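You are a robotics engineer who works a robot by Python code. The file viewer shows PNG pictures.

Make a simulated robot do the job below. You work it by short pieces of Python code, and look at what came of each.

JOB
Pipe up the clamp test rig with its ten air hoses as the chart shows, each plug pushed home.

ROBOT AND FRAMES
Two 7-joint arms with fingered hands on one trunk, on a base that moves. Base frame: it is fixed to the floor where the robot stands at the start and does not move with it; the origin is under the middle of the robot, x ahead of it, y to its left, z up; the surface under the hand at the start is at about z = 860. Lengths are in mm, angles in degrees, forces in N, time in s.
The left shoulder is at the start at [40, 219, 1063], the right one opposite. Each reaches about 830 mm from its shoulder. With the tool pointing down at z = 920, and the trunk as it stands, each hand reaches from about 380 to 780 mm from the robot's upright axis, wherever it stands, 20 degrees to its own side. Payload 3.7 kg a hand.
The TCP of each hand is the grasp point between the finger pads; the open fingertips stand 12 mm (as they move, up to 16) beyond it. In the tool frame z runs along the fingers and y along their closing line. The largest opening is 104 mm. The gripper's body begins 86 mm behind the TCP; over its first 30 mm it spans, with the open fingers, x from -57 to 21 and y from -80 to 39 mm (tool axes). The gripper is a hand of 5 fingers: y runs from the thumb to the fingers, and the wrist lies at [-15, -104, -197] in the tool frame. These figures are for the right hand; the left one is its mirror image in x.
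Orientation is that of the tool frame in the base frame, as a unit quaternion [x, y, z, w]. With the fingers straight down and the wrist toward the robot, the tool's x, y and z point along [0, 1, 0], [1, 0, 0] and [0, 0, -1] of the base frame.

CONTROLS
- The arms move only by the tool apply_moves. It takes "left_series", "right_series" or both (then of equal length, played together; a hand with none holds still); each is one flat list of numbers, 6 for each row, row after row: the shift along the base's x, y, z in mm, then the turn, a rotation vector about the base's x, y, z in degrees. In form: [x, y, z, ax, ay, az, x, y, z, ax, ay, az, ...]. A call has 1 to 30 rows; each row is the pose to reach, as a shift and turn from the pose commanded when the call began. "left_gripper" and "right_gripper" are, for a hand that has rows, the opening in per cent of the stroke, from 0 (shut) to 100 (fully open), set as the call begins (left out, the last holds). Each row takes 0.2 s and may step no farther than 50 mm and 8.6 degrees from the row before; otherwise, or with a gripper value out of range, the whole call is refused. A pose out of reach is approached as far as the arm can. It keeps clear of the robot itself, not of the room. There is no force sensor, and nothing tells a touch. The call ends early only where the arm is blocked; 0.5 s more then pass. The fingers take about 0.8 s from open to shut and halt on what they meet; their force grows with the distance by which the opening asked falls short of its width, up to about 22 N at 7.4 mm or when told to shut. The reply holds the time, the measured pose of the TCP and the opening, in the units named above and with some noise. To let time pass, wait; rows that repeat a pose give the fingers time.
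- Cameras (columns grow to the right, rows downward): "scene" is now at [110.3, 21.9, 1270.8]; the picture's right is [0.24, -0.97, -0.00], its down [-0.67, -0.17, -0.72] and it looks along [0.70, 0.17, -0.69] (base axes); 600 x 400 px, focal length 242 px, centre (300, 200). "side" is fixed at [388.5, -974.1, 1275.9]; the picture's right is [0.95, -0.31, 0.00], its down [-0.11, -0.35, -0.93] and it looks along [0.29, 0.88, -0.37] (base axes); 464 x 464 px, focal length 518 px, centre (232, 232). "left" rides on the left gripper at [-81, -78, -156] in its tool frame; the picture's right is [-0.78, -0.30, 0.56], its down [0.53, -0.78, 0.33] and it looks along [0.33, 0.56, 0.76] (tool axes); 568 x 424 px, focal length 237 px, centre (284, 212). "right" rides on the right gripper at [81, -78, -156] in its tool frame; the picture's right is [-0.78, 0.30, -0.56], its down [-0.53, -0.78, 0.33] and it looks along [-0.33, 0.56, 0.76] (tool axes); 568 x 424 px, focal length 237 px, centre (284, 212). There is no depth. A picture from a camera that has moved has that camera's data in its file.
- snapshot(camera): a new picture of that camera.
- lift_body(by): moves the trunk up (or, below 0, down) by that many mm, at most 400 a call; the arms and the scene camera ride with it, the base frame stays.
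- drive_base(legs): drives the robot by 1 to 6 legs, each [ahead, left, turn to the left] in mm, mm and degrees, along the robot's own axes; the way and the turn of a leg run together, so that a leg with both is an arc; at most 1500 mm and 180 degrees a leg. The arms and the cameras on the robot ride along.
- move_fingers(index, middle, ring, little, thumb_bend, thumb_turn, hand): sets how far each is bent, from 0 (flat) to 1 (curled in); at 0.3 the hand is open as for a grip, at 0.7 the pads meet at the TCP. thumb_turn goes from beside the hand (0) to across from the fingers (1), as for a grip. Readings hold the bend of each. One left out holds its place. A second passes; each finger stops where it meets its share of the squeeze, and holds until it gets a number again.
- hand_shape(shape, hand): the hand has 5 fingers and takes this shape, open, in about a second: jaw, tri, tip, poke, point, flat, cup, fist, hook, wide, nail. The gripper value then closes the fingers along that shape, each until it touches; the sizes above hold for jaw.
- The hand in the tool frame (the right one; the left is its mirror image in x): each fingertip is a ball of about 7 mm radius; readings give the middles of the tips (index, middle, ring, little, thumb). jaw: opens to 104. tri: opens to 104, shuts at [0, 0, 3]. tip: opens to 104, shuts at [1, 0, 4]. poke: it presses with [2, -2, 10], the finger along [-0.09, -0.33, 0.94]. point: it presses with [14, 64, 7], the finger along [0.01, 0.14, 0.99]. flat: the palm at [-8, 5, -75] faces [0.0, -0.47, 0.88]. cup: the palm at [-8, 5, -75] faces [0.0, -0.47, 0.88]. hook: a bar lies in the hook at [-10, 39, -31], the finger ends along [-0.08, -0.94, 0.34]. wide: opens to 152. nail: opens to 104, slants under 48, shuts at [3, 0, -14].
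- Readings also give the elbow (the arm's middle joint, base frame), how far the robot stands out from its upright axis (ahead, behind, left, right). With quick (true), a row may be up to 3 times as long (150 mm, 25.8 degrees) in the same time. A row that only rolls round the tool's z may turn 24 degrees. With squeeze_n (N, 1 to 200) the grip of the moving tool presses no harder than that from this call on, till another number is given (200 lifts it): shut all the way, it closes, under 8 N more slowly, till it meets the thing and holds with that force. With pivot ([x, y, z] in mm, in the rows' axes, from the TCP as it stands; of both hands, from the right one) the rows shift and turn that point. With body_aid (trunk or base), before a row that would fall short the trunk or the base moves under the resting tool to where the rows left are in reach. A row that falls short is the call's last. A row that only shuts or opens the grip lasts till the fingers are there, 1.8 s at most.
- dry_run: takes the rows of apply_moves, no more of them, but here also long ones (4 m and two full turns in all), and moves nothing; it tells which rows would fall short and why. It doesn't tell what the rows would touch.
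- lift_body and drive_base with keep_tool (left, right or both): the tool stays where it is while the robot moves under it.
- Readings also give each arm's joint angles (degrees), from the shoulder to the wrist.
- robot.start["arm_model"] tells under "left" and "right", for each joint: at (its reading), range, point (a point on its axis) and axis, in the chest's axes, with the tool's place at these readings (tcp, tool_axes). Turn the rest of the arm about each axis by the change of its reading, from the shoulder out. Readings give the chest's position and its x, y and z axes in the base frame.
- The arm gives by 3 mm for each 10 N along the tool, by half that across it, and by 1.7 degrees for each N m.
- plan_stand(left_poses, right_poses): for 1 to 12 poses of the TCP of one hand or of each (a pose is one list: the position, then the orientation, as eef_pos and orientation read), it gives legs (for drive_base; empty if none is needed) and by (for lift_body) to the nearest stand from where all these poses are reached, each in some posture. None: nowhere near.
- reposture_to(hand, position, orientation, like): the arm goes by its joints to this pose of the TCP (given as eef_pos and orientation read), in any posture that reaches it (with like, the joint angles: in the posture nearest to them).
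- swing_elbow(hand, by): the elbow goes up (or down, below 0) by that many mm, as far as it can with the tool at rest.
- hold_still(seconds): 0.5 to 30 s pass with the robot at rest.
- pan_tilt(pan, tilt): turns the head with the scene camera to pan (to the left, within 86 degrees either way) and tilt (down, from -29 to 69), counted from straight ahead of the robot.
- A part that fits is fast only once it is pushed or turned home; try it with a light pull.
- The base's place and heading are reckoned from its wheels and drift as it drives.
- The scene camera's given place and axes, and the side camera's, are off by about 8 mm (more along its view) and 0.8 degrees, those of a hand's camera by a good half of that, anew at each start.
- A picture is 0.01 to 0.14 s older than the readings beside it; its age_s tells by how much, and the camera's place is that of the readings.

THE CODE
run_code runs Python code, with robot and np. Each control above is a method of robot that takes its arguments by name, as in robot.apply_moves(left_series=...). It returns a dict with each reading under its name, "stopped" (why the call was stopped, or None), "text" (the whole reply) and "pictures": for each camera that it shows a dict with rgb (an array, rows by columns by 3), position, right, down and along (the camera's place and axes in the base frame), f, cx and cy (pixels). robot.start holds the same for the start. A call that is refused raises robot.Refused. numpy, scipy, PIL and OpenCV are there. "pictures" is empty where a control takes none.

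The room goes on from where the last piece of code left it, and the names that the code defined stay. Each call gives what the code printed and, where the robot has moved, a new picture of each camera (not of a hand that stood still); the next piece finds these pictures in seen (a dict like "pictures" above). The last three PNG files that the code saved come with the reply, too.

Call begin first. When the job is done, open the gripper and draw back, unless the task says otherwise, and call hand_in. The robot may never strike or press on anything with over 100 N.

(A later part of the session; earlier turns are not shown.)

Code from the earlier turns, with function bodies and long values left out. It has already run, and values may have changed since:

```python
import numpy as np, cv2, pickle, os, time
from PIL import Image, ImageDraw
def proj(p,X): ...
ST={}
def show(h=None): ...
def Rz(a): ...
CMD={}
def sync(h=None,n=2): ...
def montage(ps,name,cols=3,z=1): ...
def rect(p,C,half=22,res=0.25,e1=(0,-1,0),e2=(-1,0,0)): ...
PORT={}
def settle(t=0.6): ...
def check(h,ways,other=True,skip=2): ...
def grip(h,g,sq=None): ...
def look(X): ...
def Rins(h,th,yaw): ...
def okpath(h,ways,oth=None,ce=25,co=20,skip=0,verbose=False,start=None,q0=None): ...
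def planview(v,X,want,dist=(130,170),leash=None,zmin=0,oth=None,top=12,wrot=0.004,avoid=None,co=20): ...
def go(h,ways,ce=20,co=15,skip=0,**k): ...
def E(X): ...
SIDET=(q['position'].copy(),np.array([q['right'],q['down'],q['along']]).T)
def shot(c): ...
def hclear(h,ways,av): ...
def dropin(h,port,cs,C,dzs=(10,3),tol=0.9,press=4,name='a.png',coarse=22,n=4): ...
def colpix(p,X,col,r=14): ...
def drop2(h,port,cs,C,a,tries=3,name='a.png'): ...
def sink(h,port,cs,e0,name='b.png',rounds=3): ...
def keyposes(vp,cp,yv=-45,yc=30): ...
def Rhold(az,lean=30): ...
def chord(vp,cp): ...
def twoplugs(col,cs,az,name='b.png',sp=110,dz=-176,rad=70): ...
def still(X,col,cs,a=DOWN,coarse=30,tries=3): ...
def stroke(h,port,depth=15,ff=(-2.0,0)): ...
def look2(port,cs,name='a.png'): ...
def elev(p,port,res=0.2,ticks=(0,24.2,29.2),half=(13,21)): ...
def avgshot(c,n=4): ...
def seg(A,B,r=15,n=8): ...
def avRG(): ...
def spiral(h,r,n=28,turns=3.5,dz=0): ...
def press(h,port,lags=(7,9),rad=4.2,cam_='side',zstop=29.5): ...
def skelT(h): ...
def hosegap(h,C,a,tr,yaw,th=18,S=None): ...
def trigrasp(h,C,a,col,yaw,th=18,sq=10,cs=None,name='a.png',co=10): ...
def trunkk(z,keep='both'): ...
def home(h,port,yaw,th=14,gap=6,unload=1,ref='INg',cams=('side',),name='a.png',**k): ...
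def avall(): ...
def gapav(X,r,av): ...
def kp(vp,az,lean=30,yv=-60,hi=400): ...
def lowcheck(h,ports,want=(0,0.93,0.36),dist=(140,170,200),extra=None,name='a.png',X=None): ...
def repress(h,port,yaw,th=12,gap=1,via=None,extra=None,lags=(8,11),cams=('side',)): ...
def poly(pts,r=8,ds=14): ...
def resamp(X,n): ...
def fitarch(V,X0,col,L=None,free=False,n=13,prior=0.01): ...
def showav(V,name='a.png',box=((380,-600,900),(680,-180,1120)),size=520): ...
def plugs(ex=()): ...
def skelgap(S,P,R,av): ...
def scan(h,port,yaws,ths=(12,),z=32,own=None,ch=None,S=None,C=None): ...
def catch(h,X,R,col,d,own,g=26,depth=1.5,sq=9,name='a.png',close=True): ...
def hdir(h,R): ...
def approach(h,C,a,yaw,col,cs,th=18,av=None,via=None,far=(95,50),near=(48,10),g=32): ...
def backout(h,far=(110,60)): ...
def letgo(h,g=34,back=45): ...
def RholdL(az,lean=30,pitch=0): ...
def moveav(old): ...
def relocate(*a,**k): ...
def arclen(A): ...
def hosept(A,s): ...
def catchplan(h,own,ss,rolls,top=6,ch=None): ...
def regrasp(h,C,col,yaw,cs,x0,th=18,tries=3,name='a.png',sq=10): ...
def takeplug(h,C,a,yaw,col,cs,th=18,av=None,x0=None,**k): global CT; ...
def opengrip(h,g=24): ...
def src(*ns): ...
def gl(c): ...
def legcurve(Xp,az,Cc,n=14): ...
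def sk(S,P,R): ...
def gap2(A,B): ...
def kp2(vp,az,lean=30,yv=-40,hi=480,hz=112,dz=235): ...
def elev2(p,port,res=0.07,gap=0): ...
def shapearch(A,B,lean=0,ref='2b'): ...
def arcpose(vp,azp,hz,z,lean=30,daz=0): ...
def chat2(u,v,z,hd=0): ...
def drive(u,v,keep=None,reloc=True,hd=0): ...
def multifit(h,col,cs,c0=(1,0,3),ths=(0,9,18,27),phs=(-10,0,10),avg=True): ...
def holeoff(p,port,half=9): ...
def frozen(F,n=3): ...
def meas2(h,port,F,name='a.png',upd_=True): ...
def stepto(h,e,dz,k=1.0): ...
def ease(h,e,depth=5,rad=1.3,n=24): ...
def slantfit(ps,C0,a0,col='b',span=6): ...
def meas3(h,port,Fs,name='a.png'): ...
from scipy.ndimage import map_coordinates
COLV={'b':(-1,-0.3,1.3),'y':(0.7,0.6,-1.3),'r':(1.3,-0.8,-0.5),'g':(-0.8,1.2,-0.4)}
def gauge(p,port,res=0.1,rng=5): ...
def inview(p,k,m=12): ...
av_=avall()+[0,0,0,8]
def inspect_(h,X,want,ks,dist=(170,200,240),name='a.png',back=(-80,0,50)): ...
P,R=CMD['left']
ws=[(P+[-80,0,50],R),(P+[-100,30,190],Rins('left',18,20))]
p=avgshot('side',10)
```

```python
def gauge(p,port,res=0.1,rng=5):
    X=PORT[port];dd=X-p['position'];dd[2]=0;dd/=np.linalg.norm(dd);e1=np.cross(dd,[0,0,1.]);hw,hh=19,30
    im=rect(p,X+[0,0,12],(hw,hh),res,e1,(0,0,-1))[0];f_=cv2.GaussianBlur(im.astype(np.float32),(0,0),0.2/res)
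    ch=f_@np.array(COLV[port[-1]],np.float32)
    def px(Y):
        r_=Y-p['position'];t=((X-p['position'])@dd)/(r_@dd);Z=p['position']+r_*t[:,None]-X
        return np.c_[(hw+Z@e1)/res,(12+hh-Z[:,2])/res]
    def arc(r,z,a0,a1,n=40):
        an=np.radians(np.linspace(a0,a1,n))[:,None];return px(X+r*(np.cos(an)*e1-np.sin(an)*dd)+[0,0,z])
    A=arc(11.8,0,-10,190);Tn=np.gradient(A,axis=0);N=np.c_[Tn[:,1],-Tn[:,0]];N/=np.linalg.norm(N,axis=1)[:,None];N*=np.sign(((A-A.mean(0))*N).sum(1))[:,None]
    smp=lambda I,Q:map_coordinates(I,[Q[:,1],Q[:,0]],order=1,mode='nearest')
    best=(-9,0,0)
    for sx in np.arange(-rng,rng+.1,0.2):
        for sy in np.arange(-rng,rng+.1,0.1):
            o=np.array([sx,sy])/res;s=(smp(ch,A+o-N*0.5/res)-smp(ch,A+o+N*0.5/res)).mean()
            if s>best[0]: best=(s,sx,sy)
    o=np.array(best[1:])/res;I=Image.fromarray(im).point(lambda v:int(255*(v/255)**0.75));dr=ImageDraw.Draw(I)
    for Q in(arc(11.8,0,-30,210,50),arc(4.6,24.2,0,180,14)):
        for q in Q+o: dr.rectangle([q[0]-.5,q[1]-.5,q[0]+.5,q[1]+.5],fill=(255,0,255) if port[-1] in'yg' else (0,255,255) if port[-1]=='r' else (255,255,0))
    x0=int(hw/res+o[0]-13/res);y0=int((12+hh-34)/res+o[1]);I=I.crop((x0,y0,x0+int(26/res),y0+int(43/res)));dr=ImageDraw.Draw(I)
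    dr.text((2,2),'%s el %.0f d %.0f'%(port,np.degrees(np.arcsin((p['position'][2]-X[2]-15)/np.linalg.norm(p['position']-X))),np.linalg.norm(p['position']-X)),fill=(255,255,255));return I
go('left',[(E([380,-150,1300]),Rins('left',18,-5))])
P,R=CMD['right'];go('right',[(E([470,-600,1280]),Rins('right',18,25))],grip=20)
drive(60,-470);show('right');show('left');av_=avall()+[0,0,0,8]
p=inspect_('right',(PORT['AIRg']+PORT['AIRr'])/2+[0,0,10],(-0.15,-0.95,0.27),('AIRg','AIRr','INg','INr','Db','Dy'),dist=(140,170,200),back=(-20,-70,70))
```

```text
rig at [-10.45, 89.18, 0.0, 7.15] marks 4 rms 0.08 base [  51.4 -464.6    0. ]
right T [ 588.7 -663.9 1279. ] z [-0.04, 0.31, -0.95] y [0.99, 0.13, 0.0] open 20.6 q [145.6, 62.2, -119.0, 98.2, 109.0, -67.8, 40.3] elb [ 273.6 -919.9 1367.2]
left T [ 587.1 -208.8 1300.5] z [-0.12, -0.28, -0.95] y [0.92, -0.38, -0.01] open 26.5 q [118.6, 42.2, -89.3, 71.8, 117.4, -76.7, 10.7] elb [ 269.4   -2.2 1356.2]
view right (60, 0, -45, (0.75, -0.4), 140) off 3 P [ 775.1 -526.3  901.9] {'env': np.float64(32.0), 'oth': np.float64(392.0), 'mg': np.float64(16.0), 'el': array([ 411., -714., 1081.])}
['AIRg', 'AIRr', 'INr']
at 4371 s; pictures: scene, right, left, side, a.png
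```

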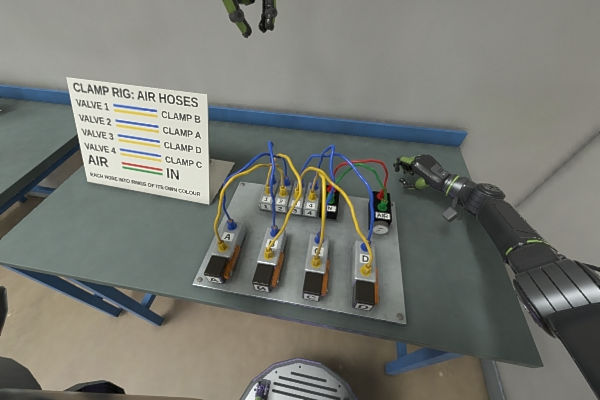

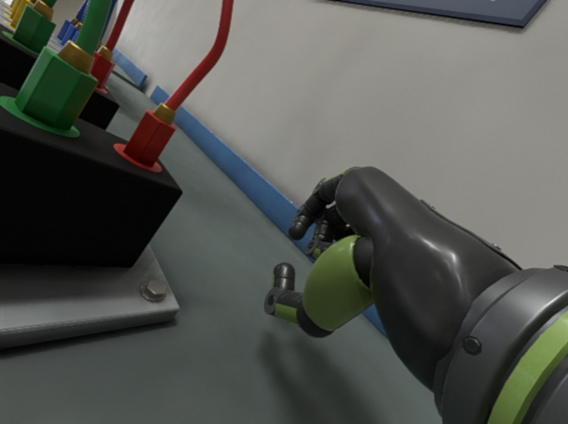

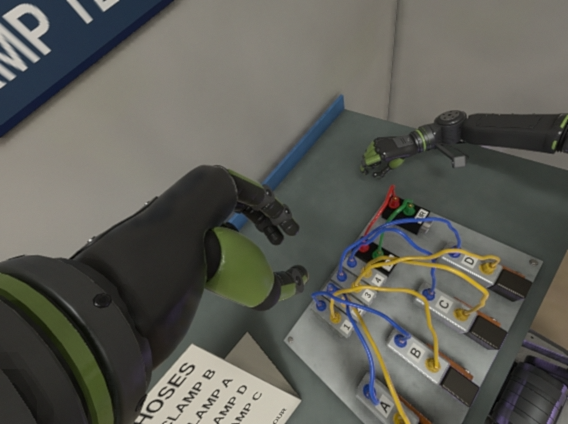

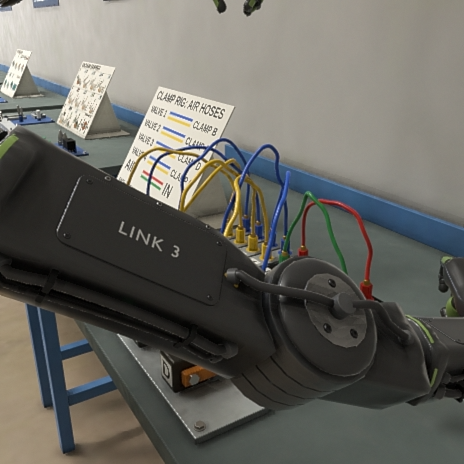

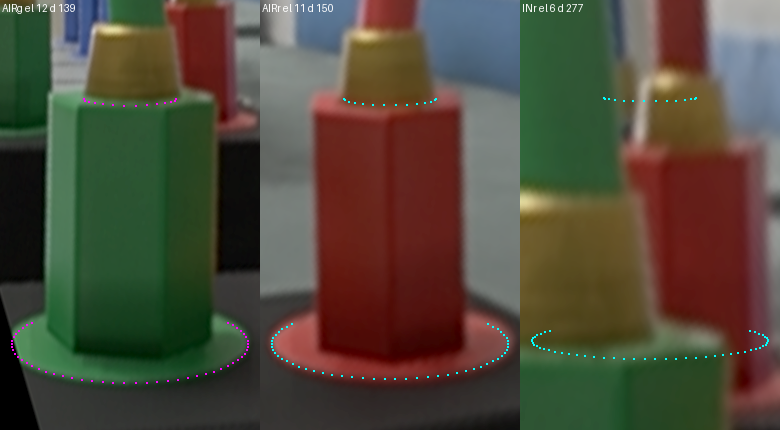

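```python
P,R=CMD['right'];ws=[(P+[-10,-40,70],R)];print(hclear('right',ws,av_));go('right',ws,ce=10)
p=inspect_('right',(PORT['INg']+PORT['INr'])/2+[0,0,10],(0.5,-0.8,0.33),('INg','INr','4b','3b','4y','2b'),dist=(150,180,220),back=(0,-40,60))
```

```text
83.9
no view 1512 61
at 4372 s; pictures: scene, right, side
```

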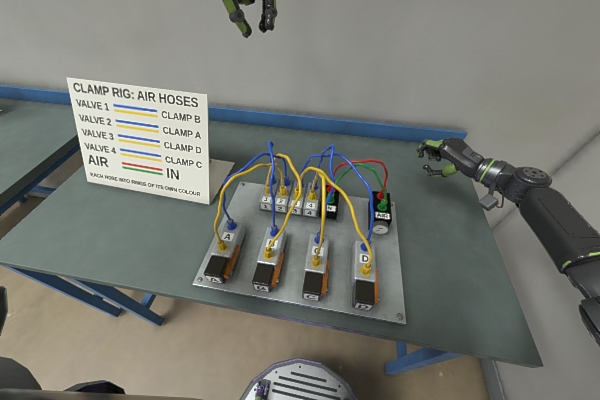

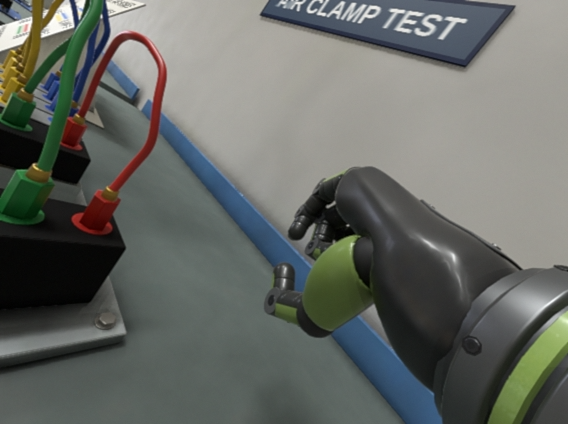

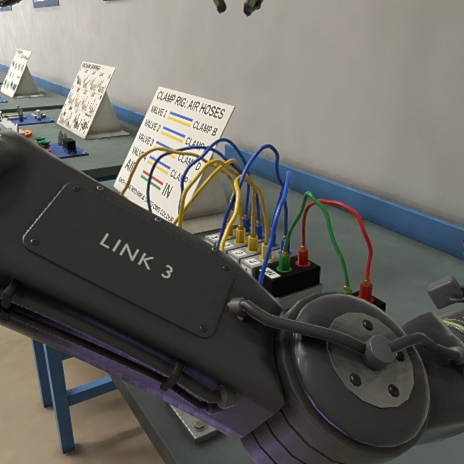

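```python
P,R=CMD['right'];go('right',[(P+[-20,-20,90],R)],ce=10)
drive(180,-470);av_=avall()+[0,0,0,8];show('right')
p=inspect_('right',(PORT['INg']+PORT['INr'])/2+[0,0,10],(0.5,-0.8,0.33),('INg','INr','4b','3b','4y','2b'),dist=(150,180,220),back=(0,-40,60))
```

```text
rig at [-11.61, 89.94, 0.0, 7.36] marks 5 rms 0.04 base [ 178.  -470.1    0. ]
right T [ 874.1 -576.8 1062.9] z [0.36, 0.61, -0.71] y [0.35, 0.61, 0.71] open 20.6 q [56.0, 45.7, -47.8, 66.1, 136.0, -43.7, -75.1] elb [ 490.8 -839.6 1117.3]
view right (105, -15, -45, (0.75, -0.4), 180) off 2 P [ 762.  -318.6  948.5] {'env': np.float64(46.0), 'oth': np.float64(285.0), 'mg': np.float64(24.0), 'el': array([ 550., -626., 1093.])}
['INg', 'INr', '4b', '3b', '4y', '2b']
at 4382 s; pictures: scene, right, left, side, a.png
```

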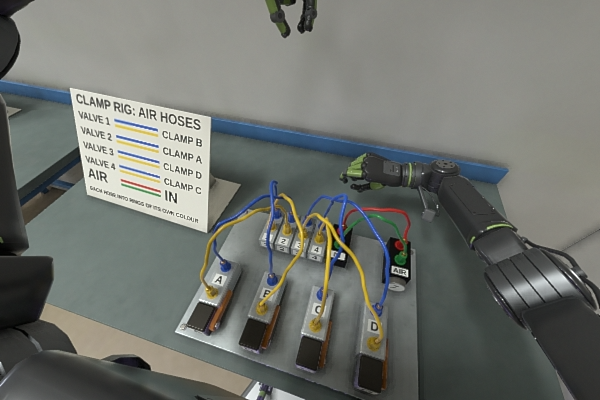

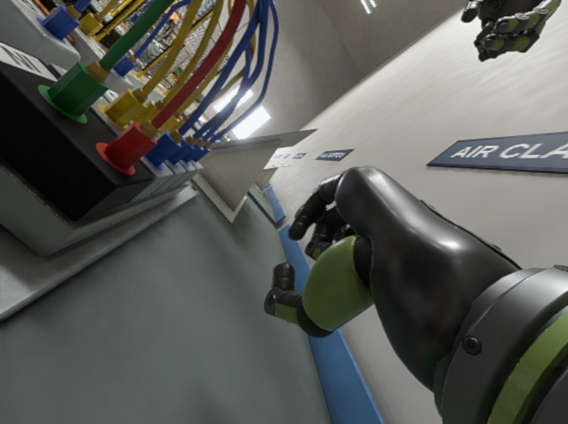

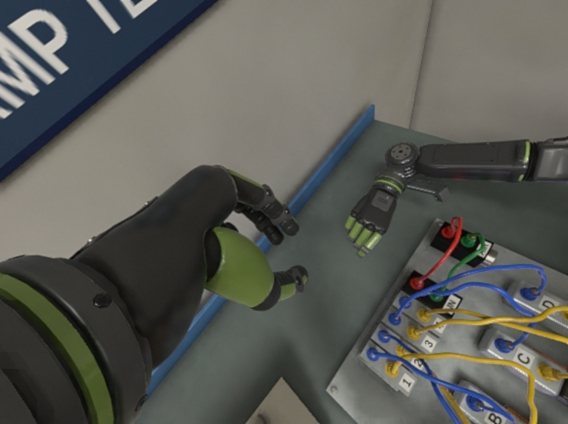

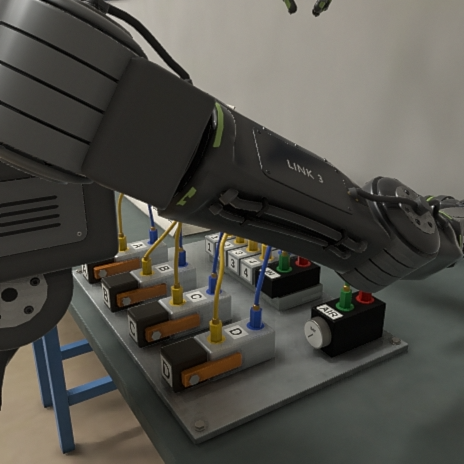

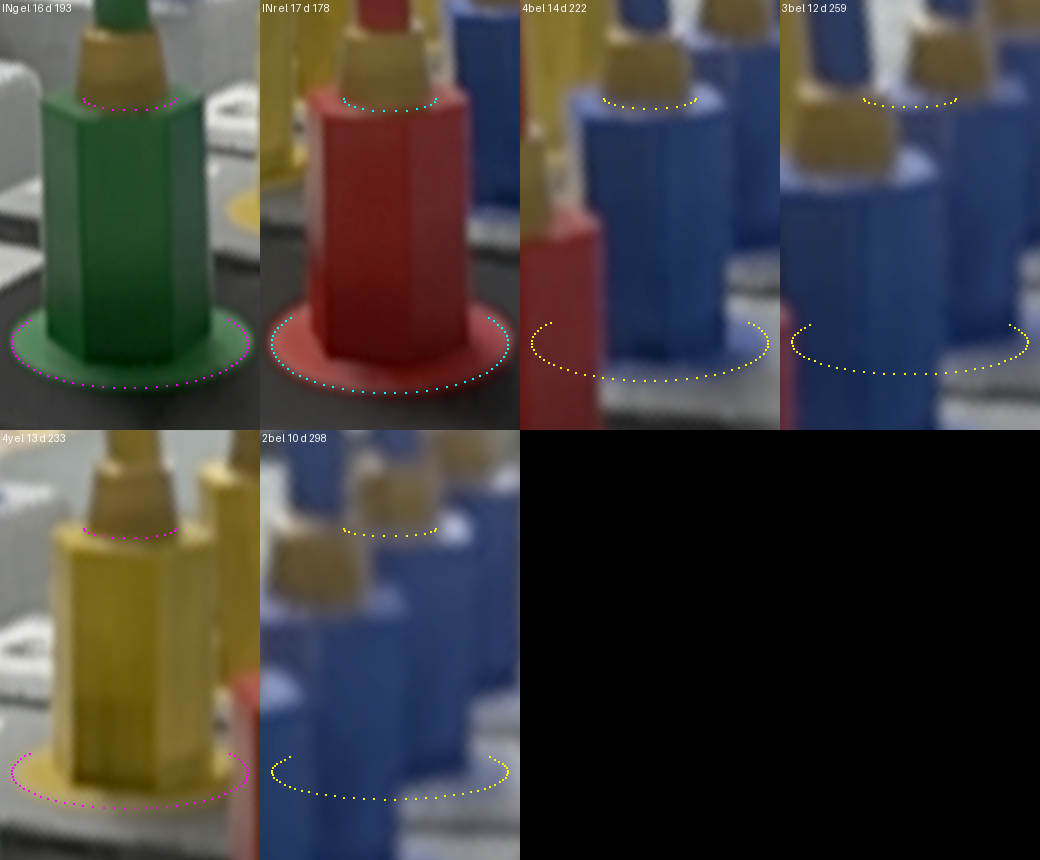

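```python
P,R=CMD['right'];w=(P+[70,50,8],R);print(hclear('right',[w],av_));check('right',[w])
assert hclear('right',[w],av_)>0
go('right',[w],ce=10,step=15);settle(0.8);p=avgshot('right',6)
kk=[k_ for k_ in('4b','3b','2b','1b','4y','3y','2y','1y') if inview(p,k_)];print(kk);montage([gauge(p,k_) for k_ in kk],'a.png',4)
```

```text
26.3
right ikerr 59.2 env (61.4, 'air', 17) other (272.6, (4, 0)) q [  64.    -0.1  -52.1   23.   131.3  -72.5 -115.1] elb [ 552.9 -597.6 1107.5]
right ikerr 59.2 env (61.4, 'air', 17) other (272.6, (4, 0)) q [  64.    -0.1  -52.1   23.   131.3  -72.5 -115.1] elb [ 552.9 -597.6 1107.5]
Traceback (most recent call last):
  File "code433", line 3, in <module>
    go('right',[w],ce=10,step=15);settle(0.8);p=avgshot('right',6)
    ~~^^^^^^^^^^^^^^^^^^^^^^^^^^^
RuntimeError: path not clear
at 4382 s; pictures: none, as the robot has not moved
```

```python
def ringobs(p,port,res=0.1,rng=5):
    X=PORT[port];dd=X-p['position'];dd[2]=0;dd/=np.linalg.norm(dd);e1=np.cross(dd,[0,0,1.])
    f_=cv2.GaussianBlur(p['rgb'].astype(np.float32),(0,0),0.5)@np.array(COLV[port[-1]],np.float32);an=np.radians(np.linspace(-10,190,40))[:,None];u_=np.cos(an)*e1-np.sin(an)*dd
    A=proj(p,X+11.8*u_)-0.5;Tn=np.gradient(A,axis=0);N=np.c_[Tn[:,1],-Tn[:,0]];N/=np.linalg.norm(N,axis=1)[:,None];N*=np.sign(((A-proj(p,X))*N).sum(1))[:,None]
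    best=(-9,0,0);smp=lambda Q:map_coordinates(f_,[Q[:,1],Q[:,0]],order=1,mode='nearest')
    for sx in np.arange(-9,9.1,0.2):
        for sy in np.arange(-9,9.1,0.2):
            s=(smp(A+[sx,sy]-N*0.8)-smp(A+[sx,sy]+N*0.8)).mean()
            if s>best[0]: best=(s,sx,sy)
    return np.array(best[1:]),best[0]
p=avgshot('right',8)
for k_ in('INg','INr','4y','4b'): print(k_,ringobs(p,k_))
def rowview(p,ks,off,z=7,name='a.png'):
    uv=np.vstack([proj(p,np.array([PORT[k]+[0,0,-8],PORT[k]+[0,0,45]])) for k in ks])+off;lo=np.floor(uv.min(0)-18);hi=np.ceil(uv.max(0)+18)
    im=Image.fromarray(p['rgb']).crop((*lo,*hi)).resize((int((hi-lo)[0]*z),int((hi-lo)[1]*z)),Image.BICUBIC).point(lambda v:int(255*(v/255)**0.7));dr=ImageDraw.Draw(im)
    for k in ks:
        X=PORT[k];dd=X-p['position'];dd[2]=0;dd/=np.linalg.norm(dd);e1=np.cross(dd,[0,0,1.]);an=np.radians(np.linspace(0,180,12))[:,None]
        for q in (proj(p,X+4.6*(np.cos(an)*e1-np.sin(an)*dd)+[0,0,24.2])+off-lo)*z: dr.ellipse([q[0]-1.2,q[1]-1.2,q[0]+1.2,q[1]+1.2],fill=(255,0,255) if k[-1]=='y' else (255,255,0))
    im.save(name)
off=(ringobs(p,'4y')[0]+ringobs(p,'4b')[0])/2;rowview(p,('4b','3b','2b','1b','4y','3y','2y','1y'),off)
```

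```text
INg (array([-2.8, -1.6]), np.float32(17.639866))
INr (array([-2.8, -1.4]), np.float32(39.22706))
4y (array([-2.2, -2. ]), np.float32(32.8992))
4b (array([-1.6, -1.2]), np.float32(17.200525))
at 4382 s; pictures: a.png
```

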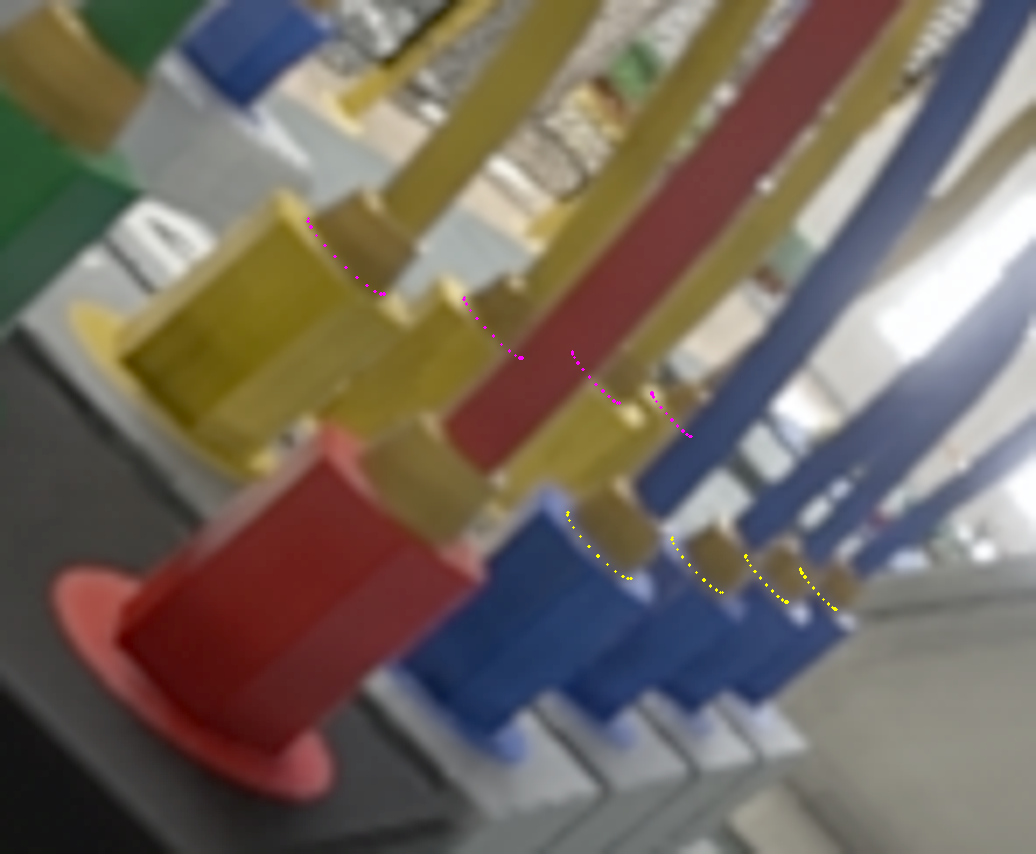

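```python
P,R=CMD['right'];ws=[(P+[40,-110,90],Rz(-20)@R),(P+[20,-240,230],Rins('right',25,40)),(P+[-20,-260,300],Rins('right',18,25))];print(hclear('right',ws,av_));check('right',ws);assert hclear('right',ws,av_)>0
go('right',ws,ce=10,step=25);show('right')
drive(-60,-400);av_=avall()+[0,0,0,8];show('right');print(E(SIDET[0]))
p=inspect_('right',PORT['Dy']+[0,0,10],(-0.3,-0.92,0.27),('Dy','Db','Cy'),dist=(140,170,200),back=(-20,-50,80))
```

```text
27.3
right ikerr 0.0 env (68.9, 'air', 17) other (282.4, (11, 0)) q [107.2  54.2 -77.5  90.7 101.3 -75.4  28.6] elb [ 488.  -870.4 1299.7]
right T [ 742.9 -579.7 1252. ] z [-0.13, 0.28, -0.95] y [0.91, 0.42, -0.0] open 20.6 q [110.2, 54.3, -80.7, 90.5, 102.9, -74.6, 28.4] elb [ 484.9 -872.2 1307.5]
relocate: too few marks 2
right T [ 500.6 -541.  1251.2] z [-0.13, 0.28, -0.95] y [0.91, 0.42, -0.0] open 20.6 q [110.2, 54.4, -80.7, 90.8, 102.9, -74.6, 28.6] elb [ 241.4 -836.9 1308.9]
[  237.7 -1002.2  1275.9]
view right (60, 0, -60, (0.75, 0.1), 170) off 3 P [ 541.3 -523.7  956.4] {'env': np.float64(40.0), 'oth': np.float64(350.0), 'mg': np.float64(17.0), 'el': array([ 159., -789., 1005.])}
['Dy', 'Db', 'Cy']
at 4397 s; pictures: scene, right, left, side, a.png
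```

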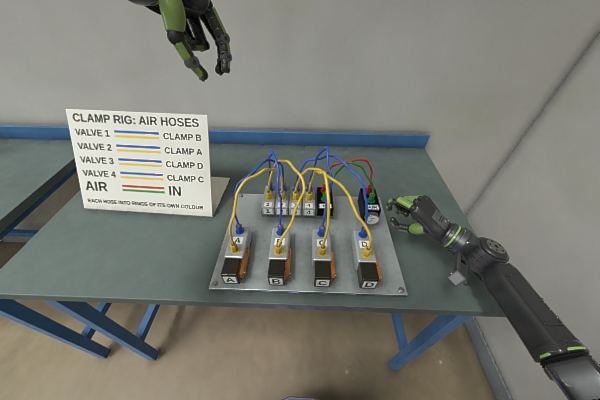

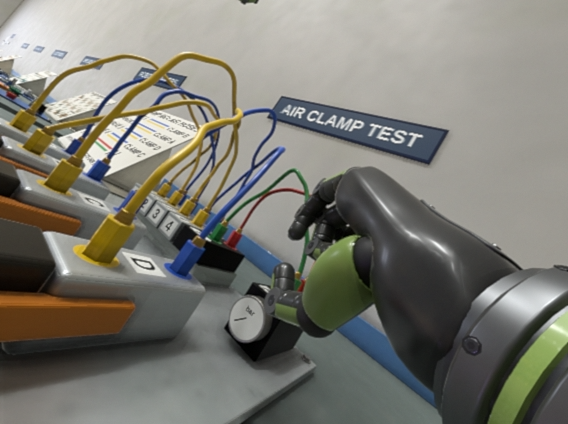

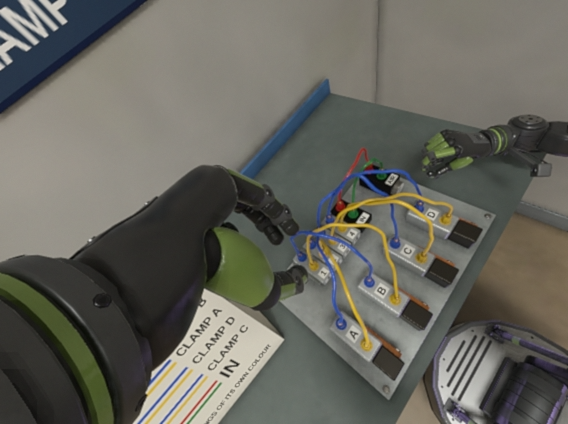

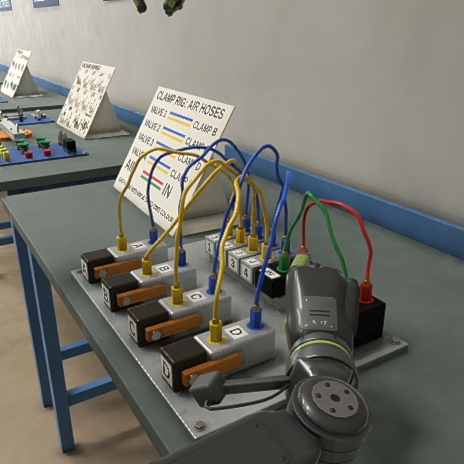

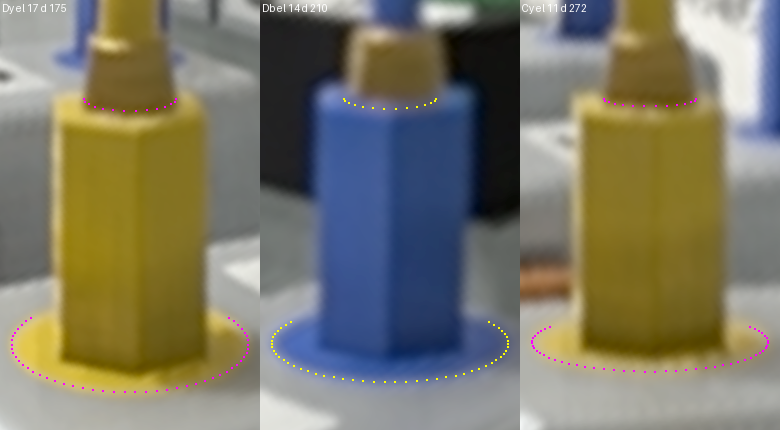

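```python
P,R=CMD['right'];ws=[(P+[-20,-50,80],R),(P+[-40,-50,260],Rins('right',25,30))];print(hclear('right',ws,av_));assert hclear('right',ws,av_)>0
go('right',ws,ce=10,step=25)
drive(-260,-380,reloc=False)
grip('left',100);grip('right',100);look(E([560,-330,950]));settle(3);sync(n=1);show('left');show('right')
p=shot('scene');q=shot('side')
im1=Image.fromarray(q['rgb']).crop((60,70,420,430)).resize((900,900),Image.BICUBIC);im1.save('a.png')
print(ST['left_opening'],ST['right_opening'])
```

```text
47.5
left T [ 265.2 -161.4 1303.1] z [-0.12, -0.28, -0.95] y [0.92, -0.38, -0.01] open 95.3 q [118.9, 42.1, -89.0, 71.6, 117.4, -77.2, 11.0] elb [ -50.1   41.1 1355.8]
right T [ 292.2 -574.2 1222.8] z [-0.21, 0.37, -0.91] y [0.87, 0.5, 0.01] open 93.1 q [85.9, 56.0, -52.7, 87.5, 100.9, -82.2, 18.9] elb [  37.  -840.9 1237. ]
95.3 93.1
at 4420 s; pictures: scene, right, left, side, a.png
```

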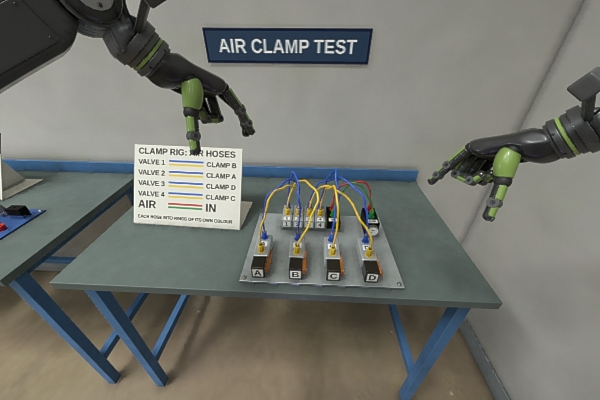

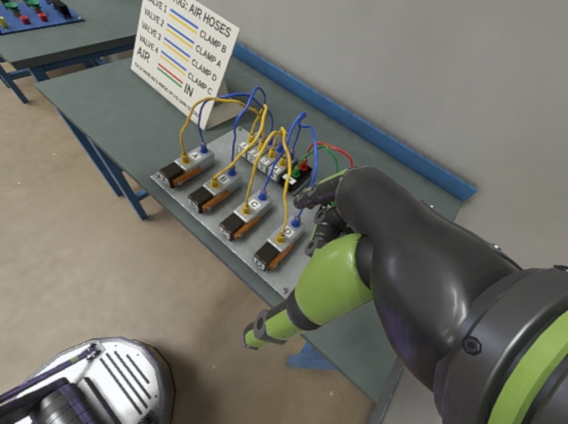

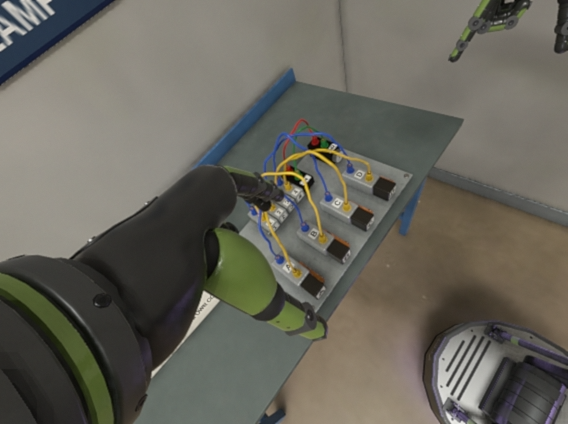

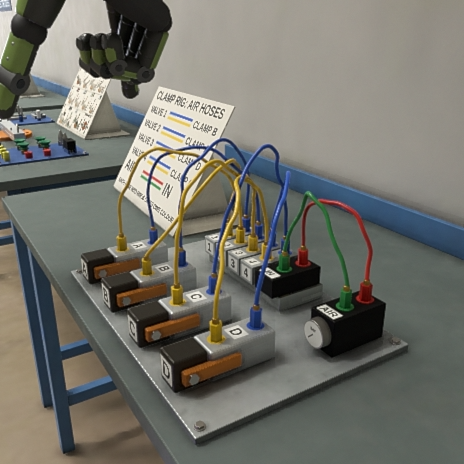

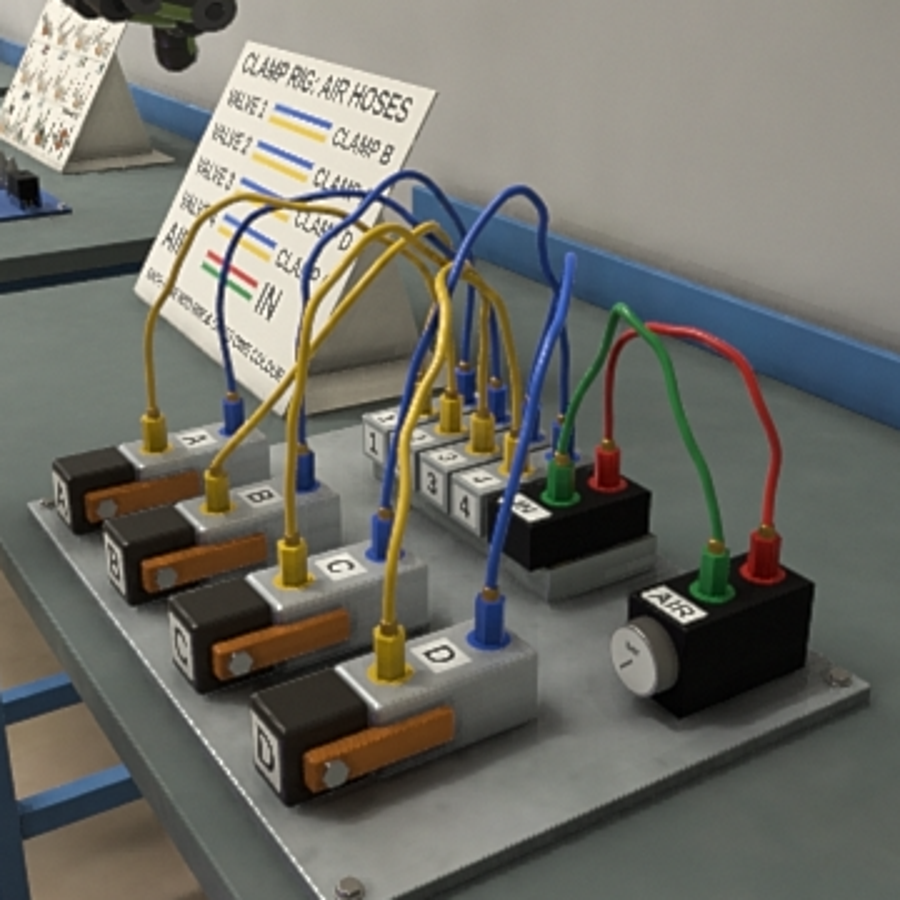

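Request:
hand_in()

```text
Handed in.
```

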